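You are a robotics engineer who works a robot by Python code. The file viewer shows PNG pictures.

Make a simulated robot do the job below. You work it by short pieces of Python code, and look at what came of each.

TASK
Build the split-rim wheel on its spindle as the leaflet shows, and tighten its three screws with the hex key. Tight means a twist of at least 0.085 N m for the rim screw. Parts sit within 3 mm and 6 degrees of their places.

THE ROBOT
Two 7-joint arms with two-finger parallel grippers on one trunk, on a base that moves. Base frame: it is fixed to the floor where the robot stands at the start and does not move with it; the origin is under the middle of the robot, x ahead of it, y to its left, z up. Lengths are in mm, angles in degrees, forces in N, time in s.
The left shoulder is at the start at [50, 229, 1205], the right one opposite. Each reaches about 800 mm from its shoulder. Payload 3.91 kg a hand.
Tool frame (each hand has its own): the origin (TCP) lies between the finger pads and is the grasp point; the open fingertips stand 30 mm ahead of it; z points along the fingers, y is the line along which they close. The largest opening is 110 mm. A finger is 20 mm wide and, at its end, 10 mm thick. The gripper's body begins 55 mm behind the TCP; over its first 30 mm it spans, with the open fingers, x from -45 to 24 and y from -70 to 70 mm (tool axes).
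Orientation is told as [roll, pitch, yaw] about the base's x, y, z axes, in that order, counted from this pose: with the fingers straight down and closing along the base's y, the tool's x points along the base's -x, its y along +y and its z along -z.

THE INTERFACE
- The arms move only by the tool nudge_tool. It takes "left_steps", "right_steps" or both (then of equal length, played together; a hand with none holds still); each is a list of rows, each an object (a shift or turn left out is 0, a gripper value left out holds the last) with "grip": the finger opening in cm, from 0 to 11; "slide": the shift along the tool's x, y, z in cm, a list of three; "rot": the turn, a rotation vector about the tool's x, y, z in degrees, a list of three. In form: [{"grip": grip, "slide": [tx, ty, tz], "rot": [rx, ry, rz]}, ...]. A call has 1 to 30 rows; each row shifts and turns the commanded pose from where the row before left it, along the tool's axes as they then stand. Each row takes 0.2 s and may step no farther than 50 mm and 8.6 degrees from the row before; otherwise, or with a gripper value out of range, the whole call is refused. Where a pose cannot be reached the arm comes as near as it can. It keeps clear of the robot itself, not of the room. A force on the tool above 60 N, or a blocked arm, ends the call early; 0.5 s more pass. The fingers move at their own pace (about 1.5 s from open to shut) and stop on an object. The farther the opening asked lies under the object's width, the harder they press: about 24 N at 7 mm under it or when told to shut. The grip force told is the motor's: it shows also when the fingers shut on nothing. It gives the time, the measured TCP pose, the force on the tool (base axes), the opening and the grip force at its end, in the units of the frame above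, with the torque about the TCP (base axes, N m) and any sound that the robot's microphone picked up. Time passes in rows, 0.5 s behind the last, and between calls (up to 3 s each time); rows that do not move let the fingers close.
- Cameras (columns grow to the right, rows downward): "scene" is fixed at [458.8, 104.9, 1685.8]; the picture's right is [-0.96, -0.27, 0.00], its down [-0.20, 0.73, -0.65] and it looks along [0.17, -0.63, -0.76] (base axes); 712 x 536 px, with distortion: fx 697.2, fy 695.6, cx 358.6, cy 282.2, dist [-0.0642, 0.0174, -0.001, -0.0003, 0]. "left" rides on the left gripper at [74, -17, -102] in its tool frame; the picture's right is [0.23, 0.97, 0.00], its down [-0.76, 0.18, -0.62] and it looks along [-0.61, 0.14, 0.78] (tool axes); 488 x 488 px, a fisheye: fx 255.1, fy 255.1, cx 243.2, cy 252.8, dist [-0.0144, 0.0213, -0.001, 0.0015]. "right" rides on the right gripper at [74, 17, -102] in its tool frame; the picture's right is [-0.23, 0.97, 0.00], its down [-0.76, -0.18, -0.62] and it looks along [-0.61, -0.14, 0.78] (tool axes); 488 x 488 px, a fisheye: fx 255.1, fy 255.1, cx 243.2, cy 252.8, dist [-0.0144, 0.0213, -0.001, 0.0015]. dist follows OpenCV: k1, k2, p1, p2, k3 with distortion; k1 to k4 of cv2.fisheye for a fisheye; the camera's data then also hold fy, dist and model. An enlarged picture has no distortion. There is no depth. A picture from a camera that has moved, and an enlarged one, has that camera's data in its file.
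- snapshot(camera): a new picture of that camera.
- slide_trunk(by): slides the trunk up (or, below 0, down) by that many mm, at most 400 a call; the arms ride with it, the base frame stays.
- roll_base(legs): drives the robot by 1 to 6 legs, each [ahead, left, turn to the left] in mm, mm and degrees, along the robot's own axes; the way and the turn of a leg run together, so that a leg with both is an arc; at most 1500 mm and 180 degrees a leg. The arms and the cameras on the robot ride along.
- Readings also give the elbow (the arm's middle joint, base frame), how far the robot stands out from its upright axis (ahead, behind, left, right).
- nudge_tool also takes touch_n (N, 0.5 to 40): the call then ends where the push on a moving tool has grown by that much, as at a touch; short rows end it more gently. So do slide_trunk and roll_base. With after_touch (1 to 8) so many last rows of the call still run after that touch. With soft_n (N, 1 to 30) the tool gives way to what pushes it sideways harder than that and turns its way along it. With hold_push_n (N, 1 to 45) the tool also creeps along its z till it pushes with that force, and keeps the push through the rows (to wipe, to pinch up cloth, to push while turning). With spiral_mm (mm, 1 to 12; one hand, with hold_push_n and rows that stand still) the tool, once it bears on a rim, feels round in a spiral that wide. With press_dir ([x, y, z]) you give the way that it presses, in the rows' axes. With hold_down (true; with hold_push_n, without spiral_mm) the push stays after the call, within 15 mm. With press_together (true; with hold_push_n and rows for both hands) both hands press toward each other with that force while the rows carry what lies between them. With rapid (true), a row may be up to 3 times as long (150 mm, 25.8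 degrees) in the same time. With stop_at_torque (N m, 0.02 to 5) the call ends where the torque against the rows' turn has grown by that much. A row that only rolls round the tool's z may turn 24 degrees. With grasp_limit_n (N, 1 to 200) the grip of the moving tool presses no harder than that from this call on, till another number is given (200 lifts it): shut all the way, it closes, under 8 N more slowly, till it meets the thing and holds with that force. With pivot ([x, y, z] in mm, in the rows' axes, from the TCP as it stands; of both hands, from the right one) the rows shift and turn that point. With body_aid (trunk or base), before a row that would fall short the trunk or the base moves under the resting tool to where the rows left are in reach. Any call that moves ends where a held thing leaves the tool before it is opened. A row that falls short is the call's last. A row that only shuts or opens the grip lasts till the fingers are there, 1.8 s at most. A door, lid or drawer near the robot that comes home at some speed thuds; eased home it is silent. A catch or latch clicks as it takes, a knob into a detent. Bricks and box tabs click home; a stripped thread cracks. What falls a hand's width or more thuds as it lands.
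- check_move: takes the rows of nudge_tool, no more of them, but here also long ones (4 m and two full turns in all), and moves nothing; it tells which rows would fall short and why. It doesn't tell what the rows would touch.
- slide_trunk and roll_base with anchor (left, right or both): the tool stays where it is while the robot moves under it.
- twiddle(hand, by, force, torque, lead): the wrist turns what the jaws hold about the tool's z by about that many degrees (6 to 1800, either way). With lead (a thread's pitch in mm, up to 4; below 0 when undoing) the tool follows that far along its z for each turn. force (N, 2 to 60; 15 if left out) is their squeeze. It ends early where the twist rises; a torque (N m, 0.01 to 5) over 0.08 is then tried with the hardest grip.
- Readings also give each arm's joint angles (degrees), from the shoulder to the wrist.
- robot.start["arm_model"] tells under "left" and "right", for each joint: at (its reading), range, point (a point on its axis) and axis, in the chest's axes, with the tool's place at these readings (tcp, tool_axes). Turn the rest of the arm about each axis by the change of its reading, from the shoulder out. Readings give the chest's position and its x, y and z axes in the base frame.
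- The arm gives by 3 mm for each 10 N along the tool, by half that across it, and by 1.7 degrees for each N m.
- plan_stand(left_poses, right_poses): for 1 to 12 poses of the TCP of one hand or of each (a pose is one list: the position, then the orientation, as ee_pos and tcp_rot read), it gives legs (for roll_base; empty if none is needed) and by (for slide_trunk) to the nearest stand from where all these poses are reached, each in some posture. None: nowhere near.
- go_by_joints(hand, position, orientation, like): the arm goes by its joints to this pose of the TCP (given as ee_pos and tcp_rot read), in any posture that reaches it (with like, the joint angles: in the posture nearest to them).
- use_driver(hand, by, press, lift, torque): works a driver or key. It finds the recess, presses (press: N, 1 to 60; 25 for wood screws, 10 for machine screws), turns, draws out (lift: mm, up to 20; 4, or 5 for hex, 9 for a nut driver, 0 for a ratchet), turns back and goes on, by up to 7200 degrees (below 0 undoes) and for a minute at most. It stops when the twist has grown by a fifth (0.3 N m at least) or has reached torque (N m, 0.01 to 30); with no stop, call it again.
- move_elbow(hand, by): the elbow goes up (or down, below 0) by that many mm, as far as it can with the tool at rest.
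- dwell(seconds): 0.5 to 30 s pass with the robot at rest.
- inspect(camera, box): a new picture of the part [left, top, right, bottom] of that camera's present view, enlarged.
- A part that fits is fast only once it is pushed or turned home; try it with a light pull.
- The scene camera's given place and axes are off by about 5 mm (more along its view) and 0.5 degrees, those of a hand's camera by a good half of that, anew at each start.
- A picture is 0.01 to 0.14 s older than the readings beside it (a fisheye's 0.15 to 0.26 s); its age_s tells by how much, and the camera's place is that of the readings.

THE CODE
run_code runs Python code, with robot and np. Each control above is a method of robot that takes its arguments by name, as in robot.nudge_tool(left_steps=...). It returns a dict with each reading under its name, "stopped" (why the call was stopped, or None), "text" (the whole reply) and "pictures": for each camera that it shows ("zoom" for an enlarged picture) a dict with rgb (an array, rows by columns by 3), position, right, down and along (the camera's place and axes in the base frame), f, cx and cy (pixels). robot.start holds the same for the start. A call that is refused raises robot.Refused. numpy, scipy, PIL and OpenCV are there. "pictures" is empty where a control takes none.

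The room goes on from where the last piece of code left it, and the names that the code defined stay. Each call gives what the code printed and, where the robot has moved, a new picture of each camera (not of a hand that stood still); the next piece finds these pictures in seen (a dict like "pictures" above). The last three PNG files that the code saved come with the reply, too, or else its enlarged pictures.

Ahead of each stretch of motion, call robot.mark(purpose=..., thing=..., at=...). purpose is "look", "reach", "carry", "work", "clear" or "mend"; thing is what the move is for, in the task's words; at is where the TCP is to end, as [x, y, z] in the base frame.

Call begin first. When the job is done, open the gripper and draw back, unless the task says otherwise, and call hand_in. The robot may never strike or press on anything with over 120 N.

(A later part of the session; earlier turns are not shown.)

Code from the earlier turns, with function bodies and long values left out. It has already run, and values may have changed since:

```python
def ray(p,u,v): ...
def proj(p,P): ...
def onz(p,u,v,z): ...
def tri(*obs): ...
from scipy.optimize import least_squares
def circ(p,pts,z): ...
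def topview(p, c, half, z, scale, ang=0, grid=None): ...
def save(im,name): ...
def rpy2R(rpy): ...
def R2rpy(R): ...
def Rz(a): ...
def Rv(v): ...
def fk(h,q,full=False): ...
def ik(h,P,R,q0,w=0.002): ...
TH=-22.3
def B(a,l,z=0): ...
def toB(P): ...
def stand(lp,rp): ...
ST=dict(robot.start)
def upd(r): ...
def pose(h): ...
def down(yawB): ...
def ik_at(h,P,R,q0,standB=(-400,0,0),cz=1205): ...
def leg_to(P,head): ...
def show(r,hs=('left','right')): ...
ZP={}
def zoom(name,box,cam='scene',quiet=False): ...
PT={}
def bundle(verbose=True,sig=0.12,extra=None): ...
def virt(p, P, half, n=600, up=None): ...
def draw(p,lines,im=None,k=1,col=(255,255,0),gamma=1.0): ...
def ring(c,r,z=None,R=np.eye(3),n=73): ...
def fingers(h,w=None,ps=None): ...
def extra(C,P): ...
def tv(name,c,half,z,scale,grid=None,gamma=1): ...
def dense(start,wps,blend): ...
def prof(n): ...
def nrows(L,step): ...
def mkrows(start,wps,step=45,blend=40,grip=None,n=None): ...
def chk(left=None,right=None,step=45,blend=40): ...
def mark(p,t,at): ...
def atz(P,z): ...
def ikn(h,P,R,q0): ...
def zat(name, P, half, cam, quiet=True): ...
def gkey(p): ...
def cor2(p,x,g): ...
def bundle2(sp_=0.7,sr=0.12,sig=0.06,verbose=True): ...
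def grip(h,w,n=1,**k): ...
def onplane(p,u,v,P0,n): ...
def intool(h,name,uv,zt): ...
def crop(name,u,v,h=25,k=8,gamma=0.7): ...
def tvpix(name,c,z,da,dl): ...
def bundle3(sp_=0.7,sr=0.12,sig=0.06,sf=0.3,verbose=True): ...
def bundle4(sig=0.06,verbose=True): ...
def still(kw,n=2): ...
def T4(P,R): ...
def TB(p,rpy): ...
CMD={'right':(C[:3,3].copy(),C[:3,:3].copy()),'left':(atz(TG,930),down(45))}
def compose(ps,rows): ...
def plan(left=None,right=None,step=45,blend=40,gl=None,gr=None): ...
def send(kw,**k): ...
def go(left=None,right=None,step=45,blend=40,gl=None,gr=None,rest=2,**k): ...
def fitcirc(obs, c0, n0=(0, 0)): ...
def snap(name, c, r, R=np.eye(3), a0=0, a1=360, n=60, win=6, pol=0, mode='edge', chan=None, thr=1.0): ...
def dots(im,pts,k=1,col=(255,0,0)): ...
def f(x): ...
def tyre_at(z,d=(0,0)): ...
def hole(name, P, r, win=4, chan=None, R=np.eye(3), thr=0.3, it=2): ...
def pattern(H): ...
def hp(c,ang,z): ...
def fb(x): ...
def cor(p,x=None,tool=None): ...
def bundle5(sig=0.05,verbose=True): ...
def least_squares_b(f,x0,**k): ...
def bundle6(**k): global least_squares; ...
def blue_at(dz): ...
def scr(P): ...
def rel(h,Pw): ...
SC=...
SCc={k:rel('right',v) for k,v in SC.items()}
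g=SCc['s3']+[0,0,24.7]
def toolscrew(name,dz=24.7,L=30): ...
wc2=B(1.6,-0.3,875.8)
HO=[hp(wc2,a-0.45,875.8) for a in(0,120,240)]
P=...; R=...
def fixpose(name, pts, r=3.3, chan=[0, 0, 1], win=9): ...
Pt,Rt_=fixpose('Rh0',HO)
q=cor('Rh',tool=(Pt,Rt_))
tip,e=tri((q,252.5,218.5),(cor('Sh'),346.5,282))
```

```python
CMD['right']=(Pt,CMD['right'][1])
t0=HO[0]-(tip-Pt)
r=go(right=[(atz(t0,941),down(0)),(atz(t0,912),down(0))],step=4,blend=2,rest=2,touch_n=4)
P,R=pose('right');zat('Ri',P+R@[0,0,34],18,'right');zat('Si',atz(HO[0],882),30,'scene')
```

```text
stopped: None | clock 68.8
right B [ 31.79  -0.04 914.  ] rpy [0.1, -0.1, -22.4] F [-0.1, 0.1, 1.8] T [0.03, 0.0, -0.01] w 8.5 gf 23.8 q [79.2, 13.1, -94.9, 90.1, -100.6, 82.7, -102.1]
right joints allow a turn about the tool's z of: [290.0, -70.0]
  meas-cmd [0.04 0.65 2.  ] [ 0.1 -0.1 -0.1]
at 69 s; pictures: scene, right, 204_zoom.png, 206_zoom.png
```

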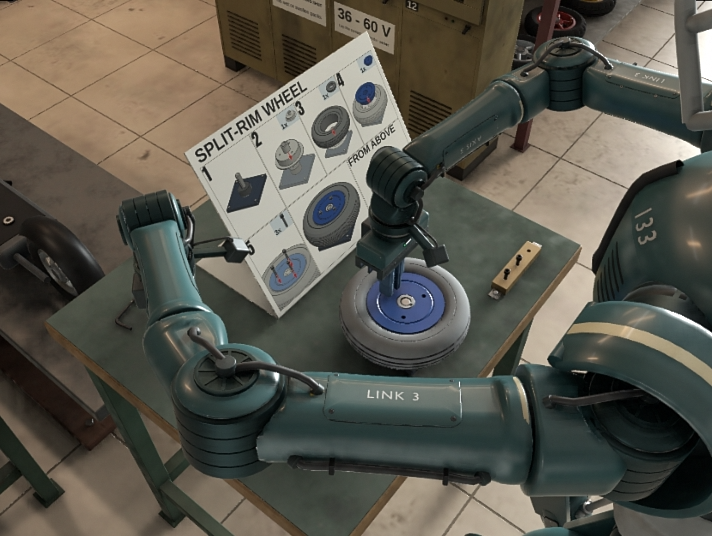

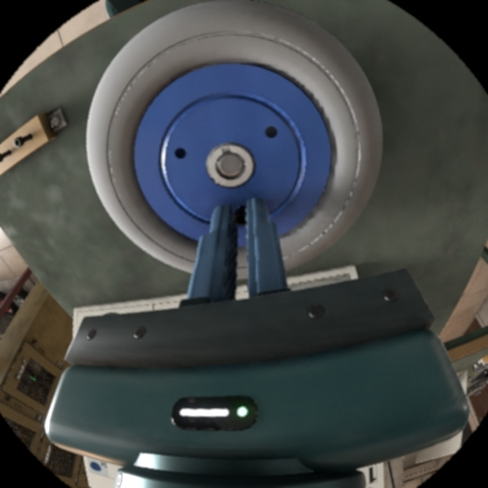

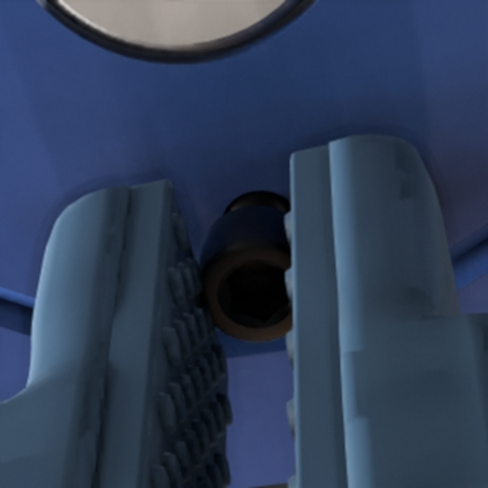

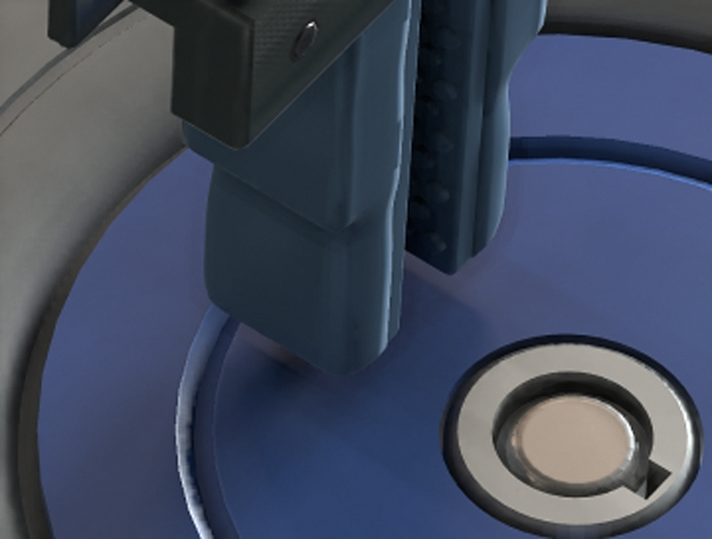

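```python
P,R=pose('right')
mark('work','rim screw',P-[0,0,4])
r=upd(robot.twiddle(hand='right',by=1440,lead=1.0,force=15,torque=0.05));show(r,['right'])
r=upd(robot.dwell(seconds=0.5))
P,R=pose('right');zat('Rj',P+R@[0,0,30],18,'right');zat('Sj',atz(HO[0],882),30,'scene')
```

```text
stopped: None | clock 132.0
right B [ 30.94  -0.6  909.2 ] rpy [-0.3, 0.6, 67.0] F [0.4, 0.4, -0.1] T [0.01, 0.02, -0.01] w 15.3 gf 0.0 q [63.6, 11.6, -76.4, 89.7, -116.5, 97.5, 163.8]
fingers rolled: 1350.0
strokes: 8
at 133 s; pictures: scene, right, 211_zoom.png, 213_zoom.png
```

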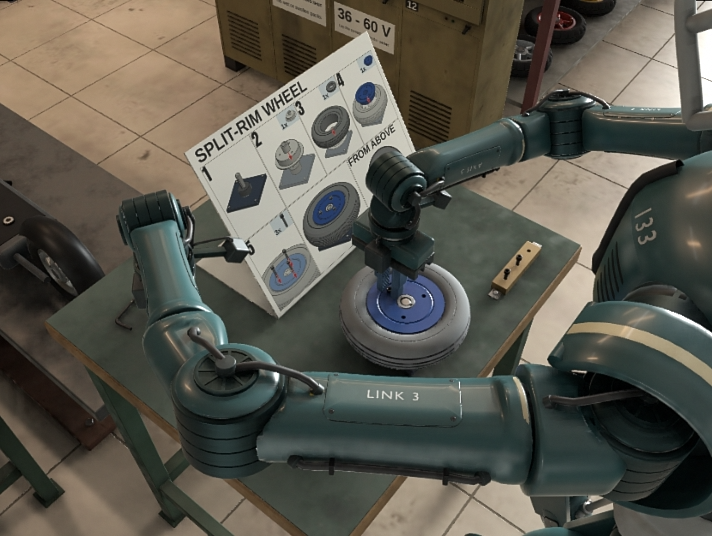

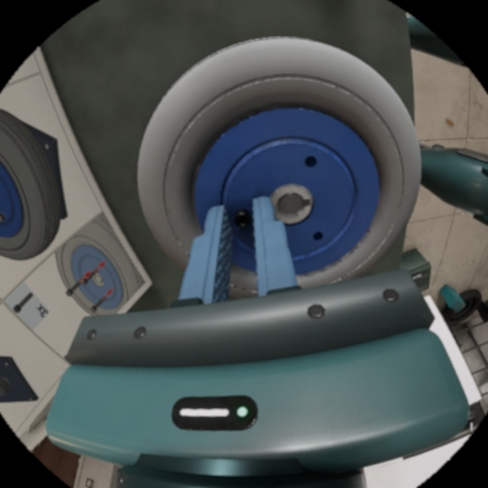

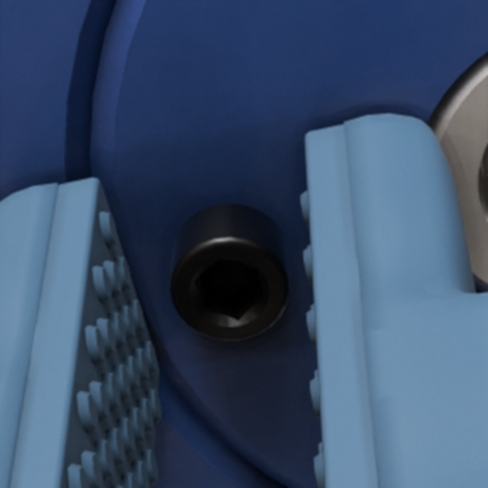

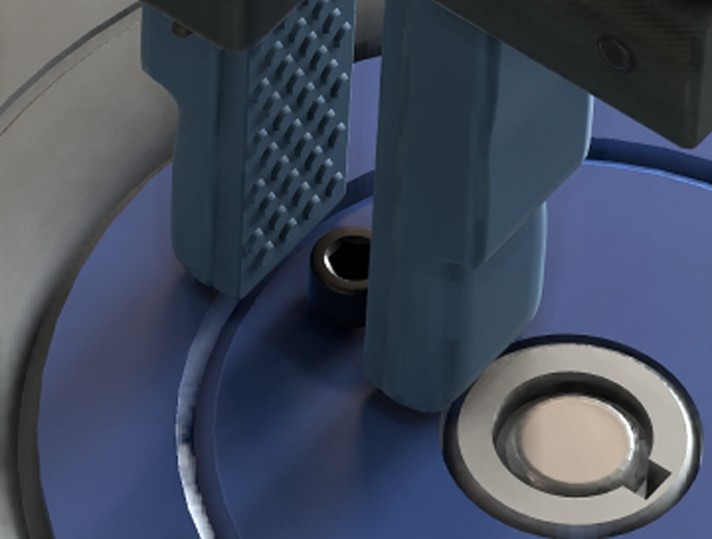

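```python
def headz(name,uv,H):
    o,d=ray(cor(name),*uv);t=((H[:2]-o[:2])@d[:2])/(d[:2]@d[:2]);X=o+t*d;return round(X[2],2),(X-H)[:2]
print(headz('Sj',(347,259),HO[0]))
zat('Sj2',atz(wc2,876),60,'scene')
print([toB(hole('Sj2',h,3.3,win=8,it=3,chan=[0,0,1])[0])-toB(h) for h in HO[1:]])
def head(H,z): return [ring(H,4.9,z-0.6),ring(H,2.9,z),ring(H,4.9,z-6)]
save(draw('Sj',head(HO[0],883.8),gamma=.5,k=2),'s.png')
for y in(0,90,-90,-180):
    print(y,ikn('right',atz(SC['s2'],860),down(y),ST['right_joint angles']),ikn('right',atz(HO[1],914),down(y),ST['right_joint angles']))
```

```text
(np.float64(883.42), array([0.61, 0.13]))
[array([ 0.28, -0.1 ,  0.  ]), array([ 0.08, -0.1 ,  0.  ])]
0 (array([  -7.,    4.,   10.,  125., -163.,  114.,  171.]), np.float64(82.1), array([-371., -261.,  895.])) (array([  13.,  -12.,   -6.,  104., -163.,  114.,  171.]), np.float64(215.2), array([-262., -170.,  914.]))
90 (array([  51.,   59.,  -79.,  125., -119.,   83.,  156.]), np.float64(0.0), array([-210., -489., 1096.])) (array([  61.,    9.,  -77.,   96., -118.,  100.,  171.]), np.float64(0.0), array([ -77., -265., 1061.]))
-90 (array([  12.,  -22.,   83.,  126., -163.,  114.,  171.]), np.float64(284.6), array([-287., -137.,  916.])) (array([  76.,  -22.,  146.,    3., -141.,  -91.,  110.]), np.float64(188.4), array([ -72., -130., 1116.]))
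-180 (array([  58.,   59.,  -86.,  125., -118.,   80.,   68.]), np.float64(0.0), array([-202., -490., 1111.])) (array([  70.,   10.,  -86.,   96., -110.,   92.,   84.]), np.float64(0.0), array([ -61., -271., 1099.]))
at 133 s; pictures: s.png
```

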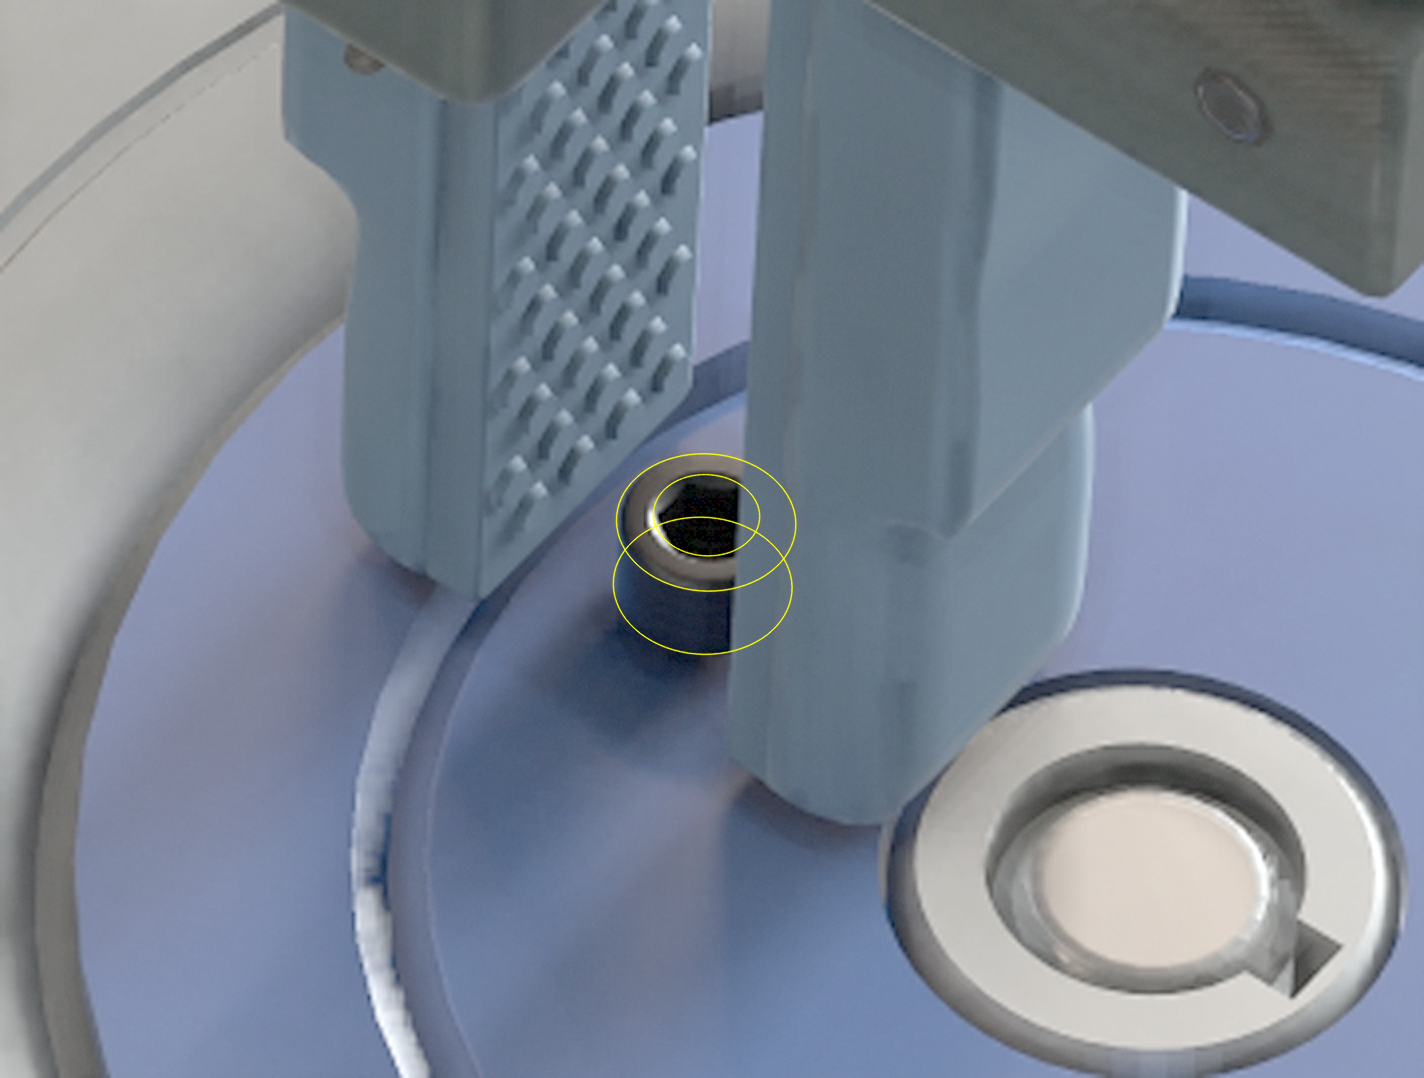

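```python
def to_screw(k):
    CMD['right']=pose('right');P,R=CMD['right'];y0=ST['right_tcp_rot'][2]-TH
    j7=ST['right_joint angles'][6];y0=y0-360*round((y0+(j7+102))/360)
    S=SC[k];mark('reach','rim screw',atz(S,860))
    mid=P+(S-P)*0.55
    return go(right=[(atz(P,938),down(y0*0.87)),(atz(mid,942),down(y0*0.45)),(atz(S,900),down(y0*0.05)),(atz(S,876),down(0))],step=95,blend=25,gr=20,rest=3,rapid=True)
r=to_screw('s2')
P,R=pose('right');zat('Rk',atz(SC['s2'],830),16,'right');zat('Rk1',atz(SC['s1'],830),16,'right')
save(np.hstack([tv('Rk',SC['s2'],10,835.1,22,1,gamma=.5),tv('Rk1',SC['s1'],10,835.1,22,1,gamma=.5)]),'s2.png')
```

```text
stopped: None | clock 137.2
right B [ -75.18 -225.71  876.1 ] rpy [0.0, -0.1, -22.1] F [0.0, -0.7, -0.2] T [0.0, 0.02, 0.0] w 19.6 gf 0.1 q [72.2, 59.3, -100.2, 126.6, -113.2, 75.5, -109.1]
right joints allow a turn about the tool's z of: [290.0, -60.0]
  meas-cmd [-1.17 -0.45  0.1 ] [ 0.  -0.1  0.2]
at 137 s; pictures: scene, right, s2.png
```

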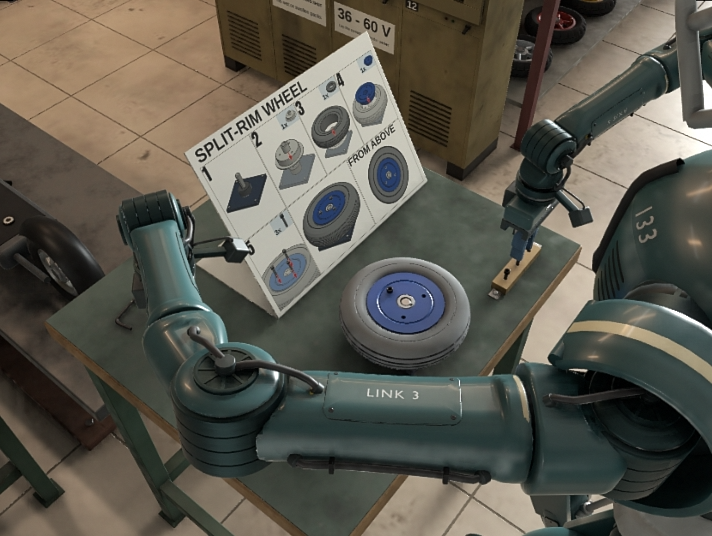

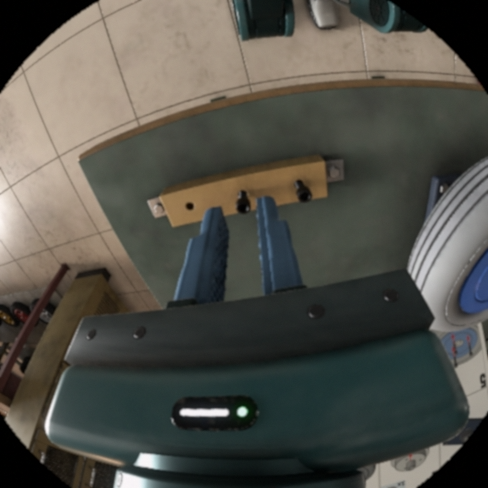

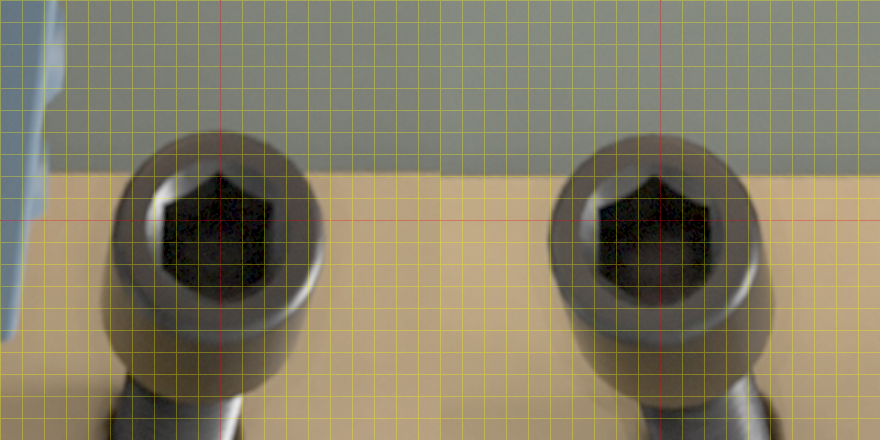

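```python
def fetch(k,da,dl,i):
    g=rel('right',SC[k]+Rz(TH)@[da,dl,0])+[0,0,24.5]
    go(right=[(g,down(0))],step=6,rest=1)
    grip('right',0)
    assert 6<ST['right_grip_width']<11
    mark('carry','rim screw',atz(HO[i],914))
    go(right=[(atz(g,900),down(0)),(atz(g+Rz(TH)@[10,25,0],965),down(0)),(atz(HO[i],965),down(0)),(atz(HO[i],948),down(0))],step=34,blend=25,rest=3)
    P,R=pose('right');zat('Rh',P+R@[0,0,52],22,'right');zat('Sh',atz(HO[i],890),36,'scene');zat('Rh0',atz(wc2,876),44,'right')
    save(np.hstack([draw('Rh',toolscrew('Rh',25,30)+[ring(HO[i],3.3)],gamma=.6,k=2),draw('Sh',toolscrew('Rh',25,30)+[ring(HO[i],3.3)],gamma=.6,k=2)[:976,300:1200]]),'s.png')
    save(draw('Rh0',[ring(h,3.3) for h in HO]),'s0.png')
fetch('s2',-0.65,0.1,1)
```

```text
stopped: None | clock 138.6
right B [ -72.94 -224.57  860.1 ] rpy [-0.1, -0.1, -22.3] F [0.7, 1.4, -0.3] T [0.05, 0.02, -0.02] w 19.6 gf 0.0 q [70.3, 58.2, -101.1, 124.8, -115.3, 73.8, -109.0]
right joints allow a turn about the tool's z of: [290.0, -70.0]
  meas-cmd [0.55 0.14 0.6 ] [-0.1 -0.1 -0. ]
stopped: None | clock 139.4
right B [ -73.03 -224.61  860.1 ] rpy [-0.1, -0.1, -22.3] F [0.1, -0.3, -0.3] T [-0.01, -0.03, -0.02] w 8.4 gf 23.4 q [70.3, 58.2, -101.1, 124.8, -115.3, 73.8, -109.0]
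right joints allow a turn about the tool's z of: [290.0, -70.0]
stopped: None | clock 142.9
right B [-13.17  25.51 946.1 ] rpy [-0.1, -0.1, -22.3] F [0.0, -0.2, -0.3] T [0.01, 0.01, -0.05] w 8.4 gf 24.4 q [81.9, 10.4, -93.2, 97.8, -98.6, 86.5, -92.4]
right joints allow a turn about the tool's z of: [270.0, -80.0]
  meas-cmd [ 0.03 -0.29 -1.9 ] [-0.1 -0.1 -0. ]
at 143 s; pictures: scene, right, s.png, s0.png
```

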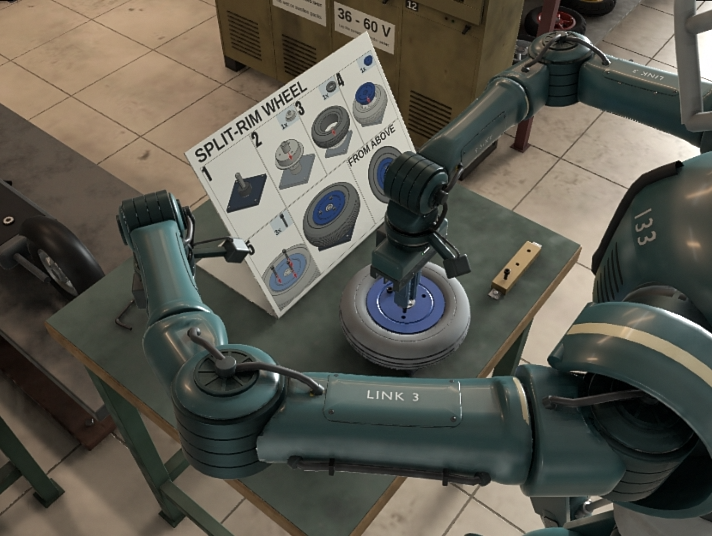

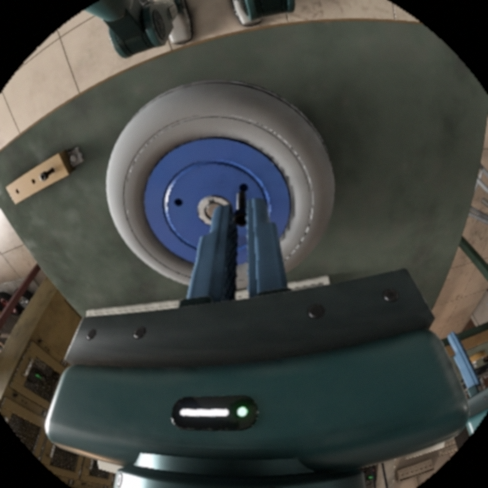

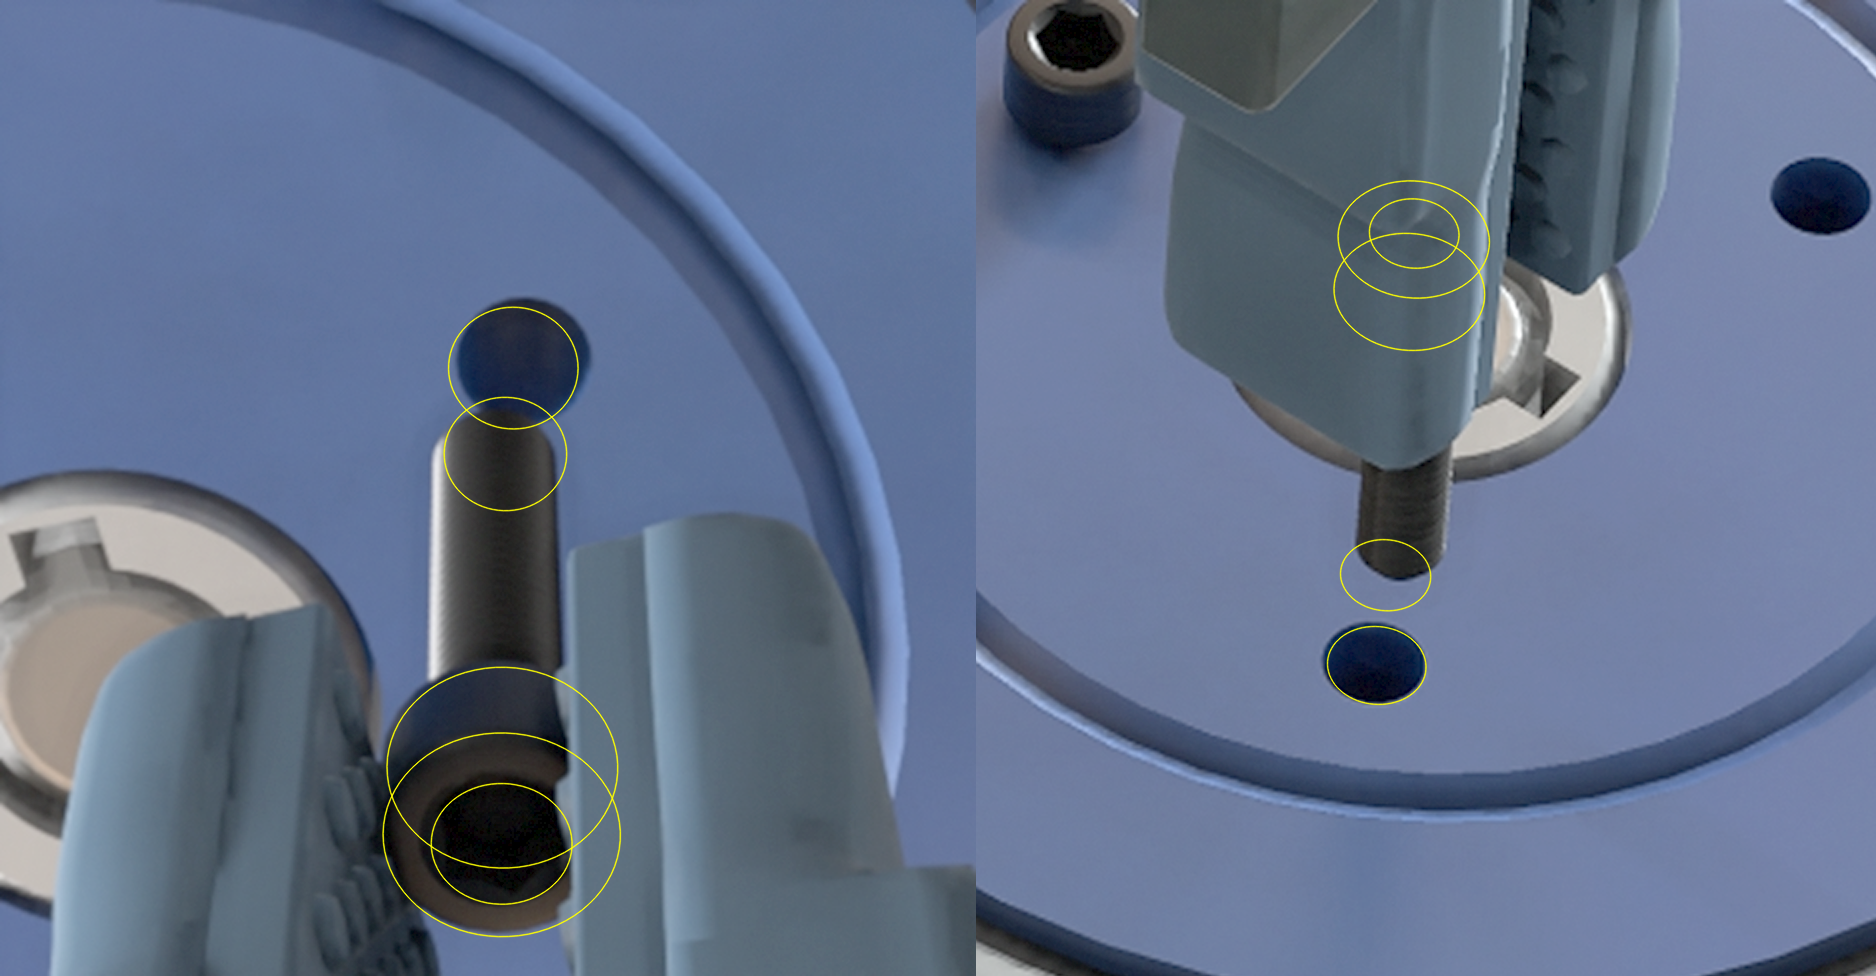

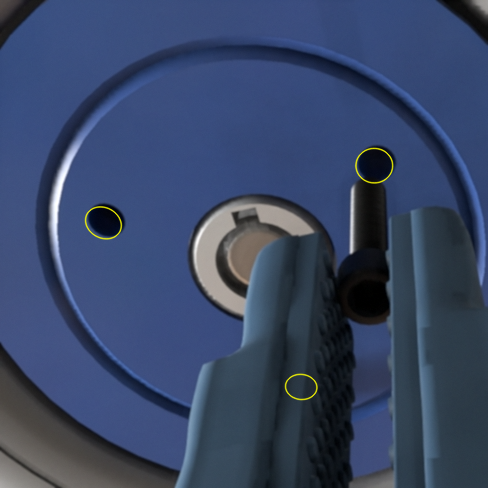

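```python
zat('Sh0',atz(wc2,876),50,'scene')
for i in(1,2): HO[i]=hole('Sh0',HO[i],3.3,win=8,it=3,chan=[0,0,1])[0];print(toB(HO[i]))
Pt,Rt_=fixpose('Rh0',HO[1:],win=7);print('true TCP',toB(Pt),'CMD',toB(CMD['right'][0]))
tip,e=tri((cor('Rh',tool=(Pt,Rt_)),246.5,230.5),(cor('Sh'),362.5,272.5));print('tip',toB(tip),e,'in tool',Rt_.T@(tip-Pt),'hole',toB(HO[1]))
```

```text
[-12.92  25.68 875.8 ]
[-13.55 -26.28 875.8 ]
shift [ 0.25 -0.6   0.77] -0.13 res 0.6
true TCP [-12.92  24.91 946.87] CMD [-13.2  25.8 948. ]
tip [-13.46  24.4  887.63] [0.07 0.07] in tool [ 0.65 -0.42 59.24] hole [-12.92  25.68 875.8 ]
at 143 s; pictures: 234_zoom.png
```

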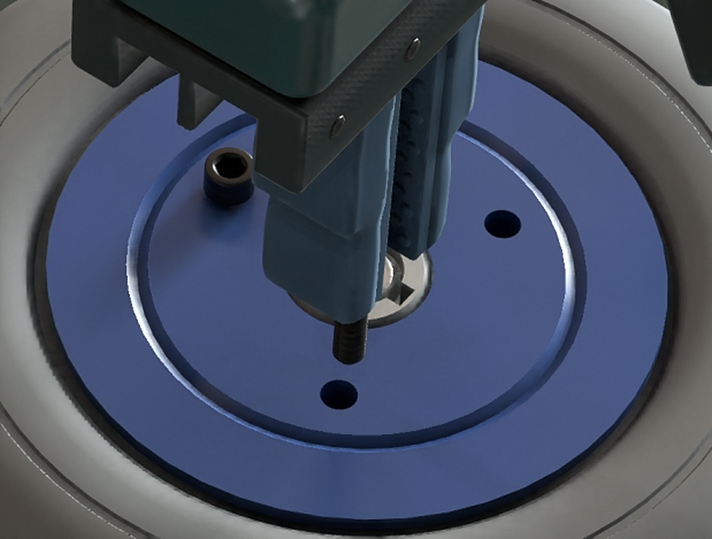

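```python
def feed(i):
    CMD['right']=(Pt,CMD['right'][1]);t0=HO[i]-(tip-Pt);dz=(Pt-tip)[2]-60.6
    r=go(right=[(atz(t0,941+dz),down(0)),(atz(t0,912+dz),down(0))],step=4,blend=2,rest=2,touch_n=4)
    P,R=pose('right');zat('Ri',P+R@[0,0,34],18,'right');zat('Si',atz(HO[i],882),30,'scene');return r
r=feed(1)
```

```text
stopped: None | clock 145.9
right B [-12.47  26.45 912.3 ] rpy [-0.2, 0.1, -22.3] F [-2.6, -1.9, 0.8] T [-0.08, 0.06, -0.02] w 8.4 gf 23.6 q [78.7, 9.6, -96.0, 95.5, -101.8, 83.6, -93.2]
right joints allow a turn about the tool's z of: [280.0, -80.0]
  meas-cmd [-0.09  0.25  1.66] [-0.2  0.1  0. ]
at 146 s; pictures: scene, right, 237_zoom.png, 239_zoom.png
```

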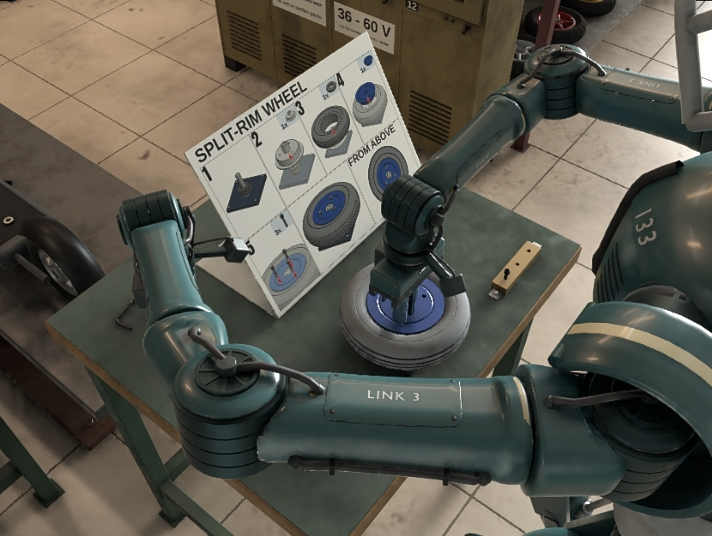

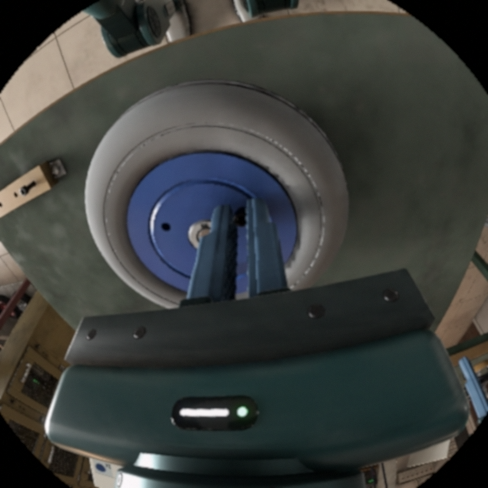

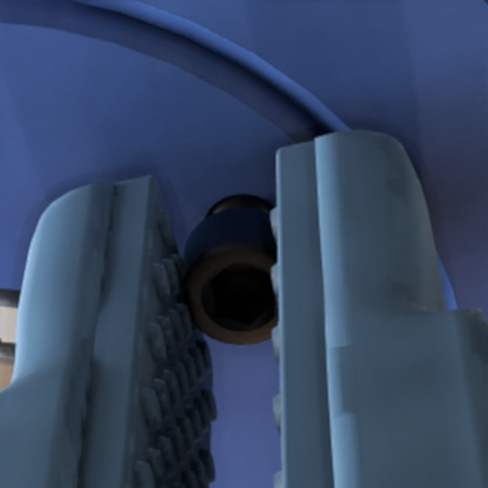

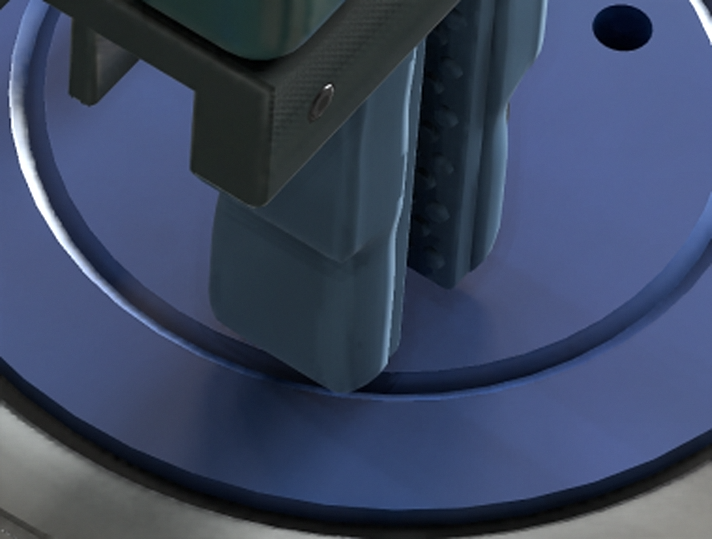

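```python
def rundown(i,by=1440):
    P,R=pose('right');mark('work','rim screw',P-[0,0,4])
    r=upd(robot.twiddle(hand='right',by=by,lead=1.0,force=15,torque=0.05));show(r,['right'])
    P,R=pose('right');zat('Rj',P+R@[0,0,30],18,'right');zat('Sj',atz(HO[i],882),30,'scene')
    save(np.hstack([draw('Rj',head(HO[i],883.8),gamma=.5),draw('Sj',head(HO[i],883.8),gamma=.5)[:488]]),'s.png')
rundown(1)
```

```text
stopped: None | clock 209.1
right B [-12.49  26.76 907.6 ] rpy [0.4, -0.6, 77.1] F [-0.4, 0.6, -0.2] T [-0.02, -0.02, -0.02] w 15.6 gf 0.1 q [62.8, 9.5, -79.0, 95.4, -115.7, 97.5, 162.0]
fingers rolled: 1340.0
strokes: 8
at 209 s; pictures: scene, right, s.png
```

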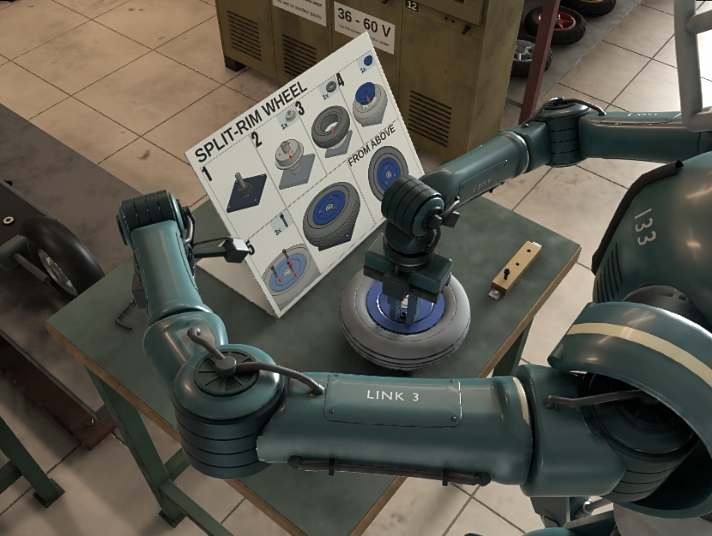

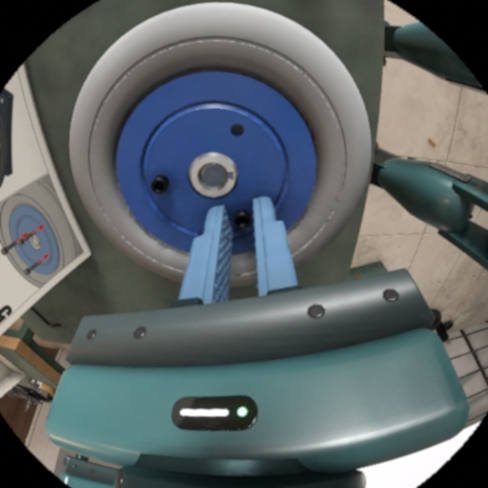

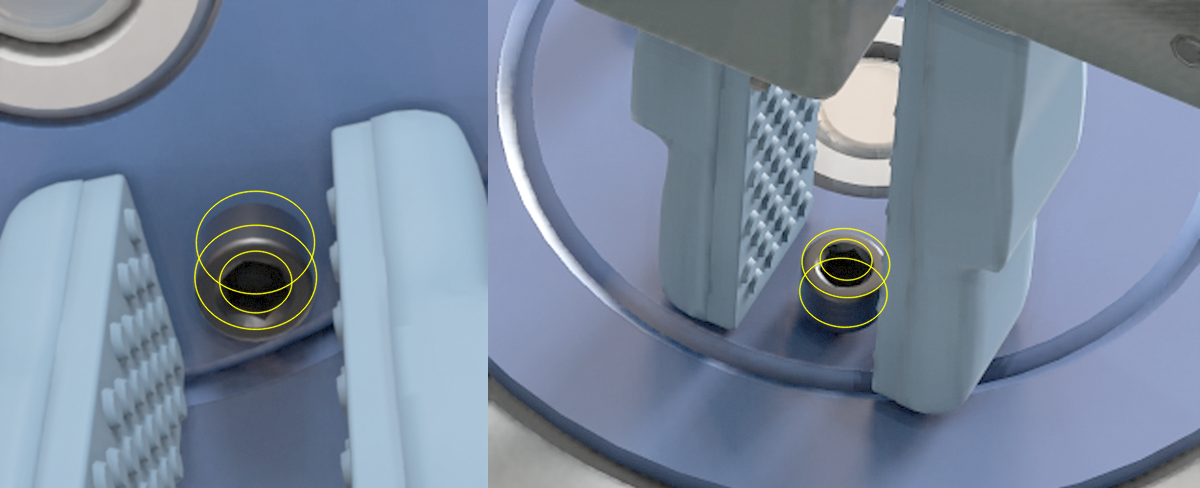

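```python
r=to_screw('s1')
zat('Rk',atz(SC['s1'],830),16,'right')
save(tv('Rk',SC['s1'],10,835.1,22,1,gamma=.5),'s2.png')
```

```text
stopped: None | clock 213.6
right B [ -72.8  -186.69  876.2 ] rpy [0.0, 0.1, -22.3] F [0.6, -0.7, -0.6] T [-0.02, -0.03, -0.04] w 19.5 gf 0.0 q [76.4, 51.5, -103.8, 126.2, -111.8, 75.9, -101.6]
right joints allow a turn about the tool's z of: [280.0, -70.0]
  meas-cmd [ 1.11 -1.16  0.2 ] [ 0.   0.1 -0. ]
at 214 s; pictures: scene, right, s2.png
```

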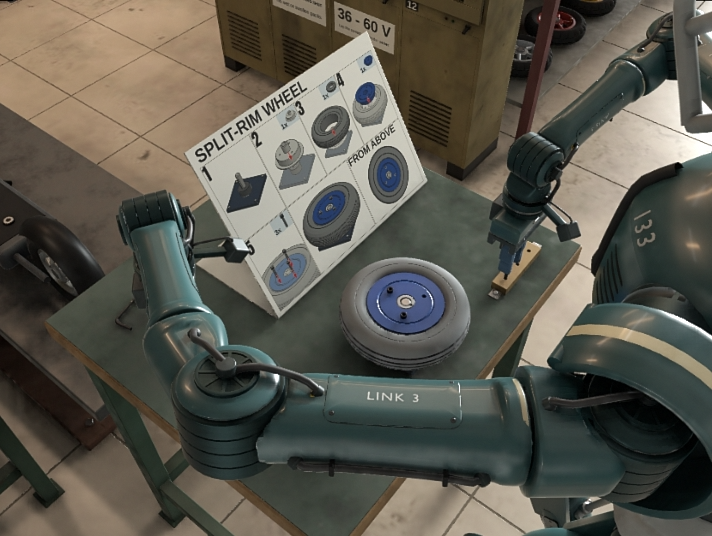

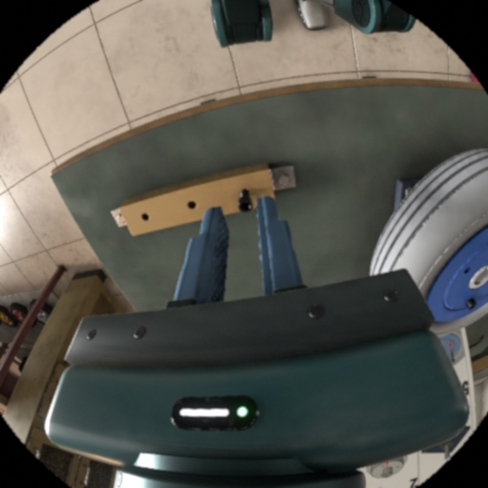

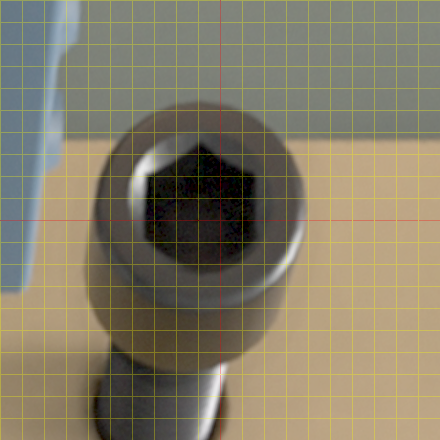

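```python
fetch('s1',0.6,0.87,2)
```

```text
stopped: None | clock 214.9
right B [ -75.49 -185.95  859.9 ] rpy [-0.1, 0.1, -22.5] F [-0.2, 0.3, 0.7] T [0.01, -0.01, 0.05] w 19.5 gf 0.0 q [74.3, 50.3, -104.8, 124.6, -114.2, 74.4, -101.1]
right joints allow a turn about the tool's z of: [300.0, -80.0]
  meas-cmd [-1.06 -2.45  0.5 ] [-0.1  0.1 -0.2]
stopped: None | clock 215.9
right B [ -75.49 -185.95  859.9 ] rpy [-0.1, 0.1, -22.5] F [0.1, 0.6, -0.1] T [-0.02, -0.02, -0.01] w 8.5 gf 24.0 q [74.3, 50.3, -104.8, 124.6, -114.2, 74.4, -101.1]
right joints allow a turn about the tool's z of: [300.0, -80.0]
stopped: None | clock 218.8
right B [-13.42 -26.04 946.5 ] rpy [0.0, 0.1, -22.5] F [0.3, 0.3, 0.1] T [-0.02, 0.04, -0.01] w 8.5 gf 24.1 q [83.7, 19.9, -95.1, 105.4, -97.6, 84.7, -93.9]
right joints allow a turn about the tool's z of: [270.0, -70.0]
  meas-cmd [ 0.12  0.24 -1.5 ] [ 0.   0.1 -0.2]
at 219 s; pictures: scene, right, s.png, s0.png
```

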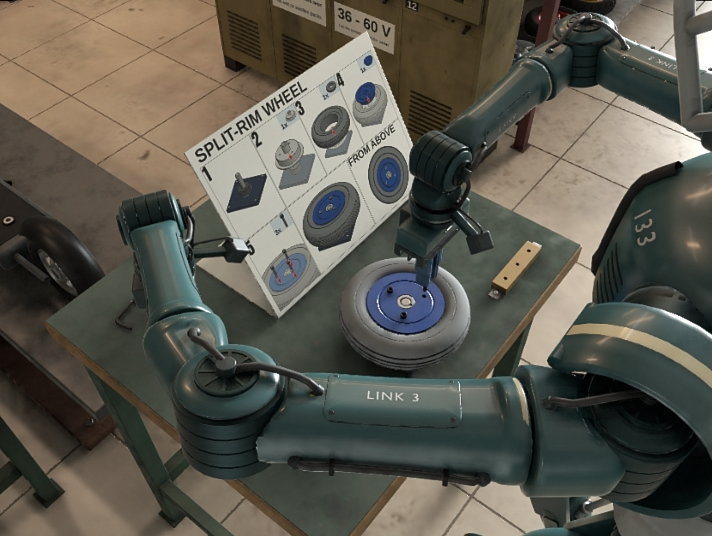

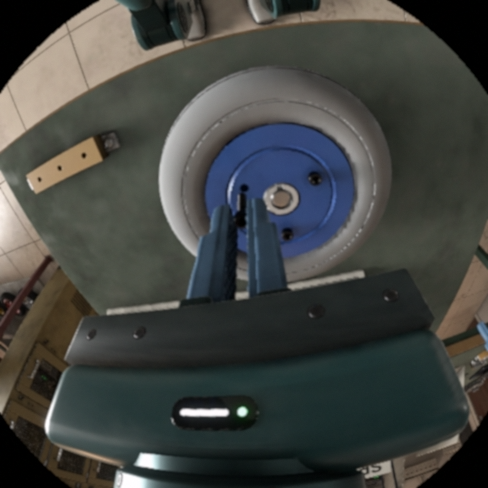

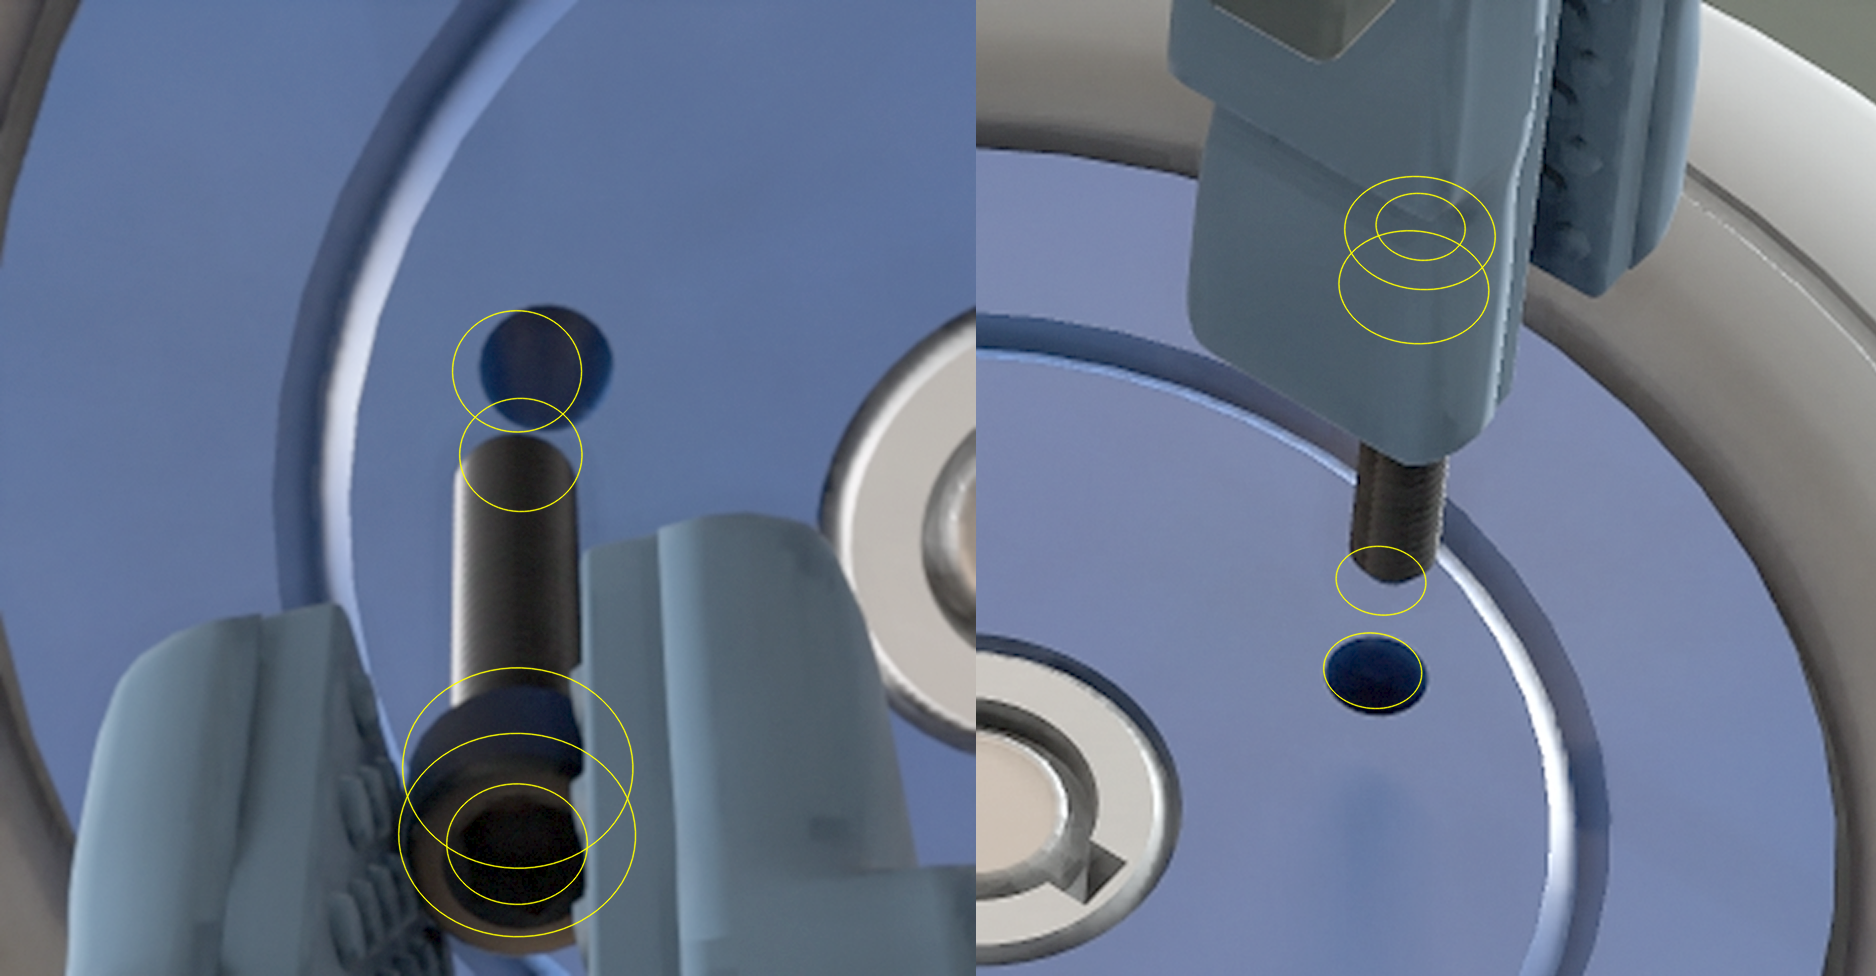

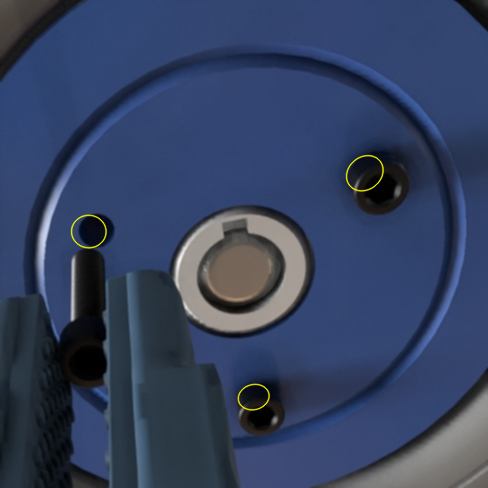

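```python
HO[2]=hole('Sh',HO[2],3.3,win=10,it=3,chan=[0,0,1])[0];print(toB(HO[2]))
Pt,Rt_=fixpose('Rh0',HO[2:],win=8);print('true TCP',toB(Pt),'CMD',toB(CMD['right'][0]))
tip,e=tri((cor('Rh',tool=(Pt,Rt_)),257.5,244.5),(cor('Sh'),359.5,274));print('tip',toB(tip),e,'in tool',Rt_.T@(tip-Pt),'hole',toB(HO[2]))
for zt in(23,24,25): print(intool('right','Rh',(259,430),zt))
```

```text
[-14.03 -26.03 875.8 ]
shift [-0.57 -1.25 -0.12] 0.0 res 0.0
true TCP [-13.99 -27.29 946.38] CMD [-13.55 -26.28 948.  ]
tip [-13.36 -27.71 887.23] [0.1 0.1] in tool [-0.73 -0.42 59.15] hole [-14.03 -26.03 875.8 ]
[ 0.44  0.2  23.  ]
[-0.17  0.05 24.  ]
[-0.78 -0.1  25.  ]
at 219 s; pictures: none, as the robot has not moved
```

```python
tip=tip+Rz(TH)@[-0.1,0.15,0]
r=feed(2)
```

```text
stopped: None | clock 221.8
right B [-14.93 -23.96 911.6 ] rpy [-0.1, 0.1, -22.5] F [-0.6, -0.9, 3.9] T [0.01, 0.04, 0.02] w 8.5 gf 23.2 q [80.3, 19.2, -97.8, 103.6, -101.5, 81.7, -94.2]
right joints allow a turn about the tool's z of: [280.0, -80.0]
  meas-cmd [-0.37  1.81  1.05] [-0.1  0.1 -0.2]
at 222 s; pictures: scene, right, 263_zoom.png, 265_zoom.png
```

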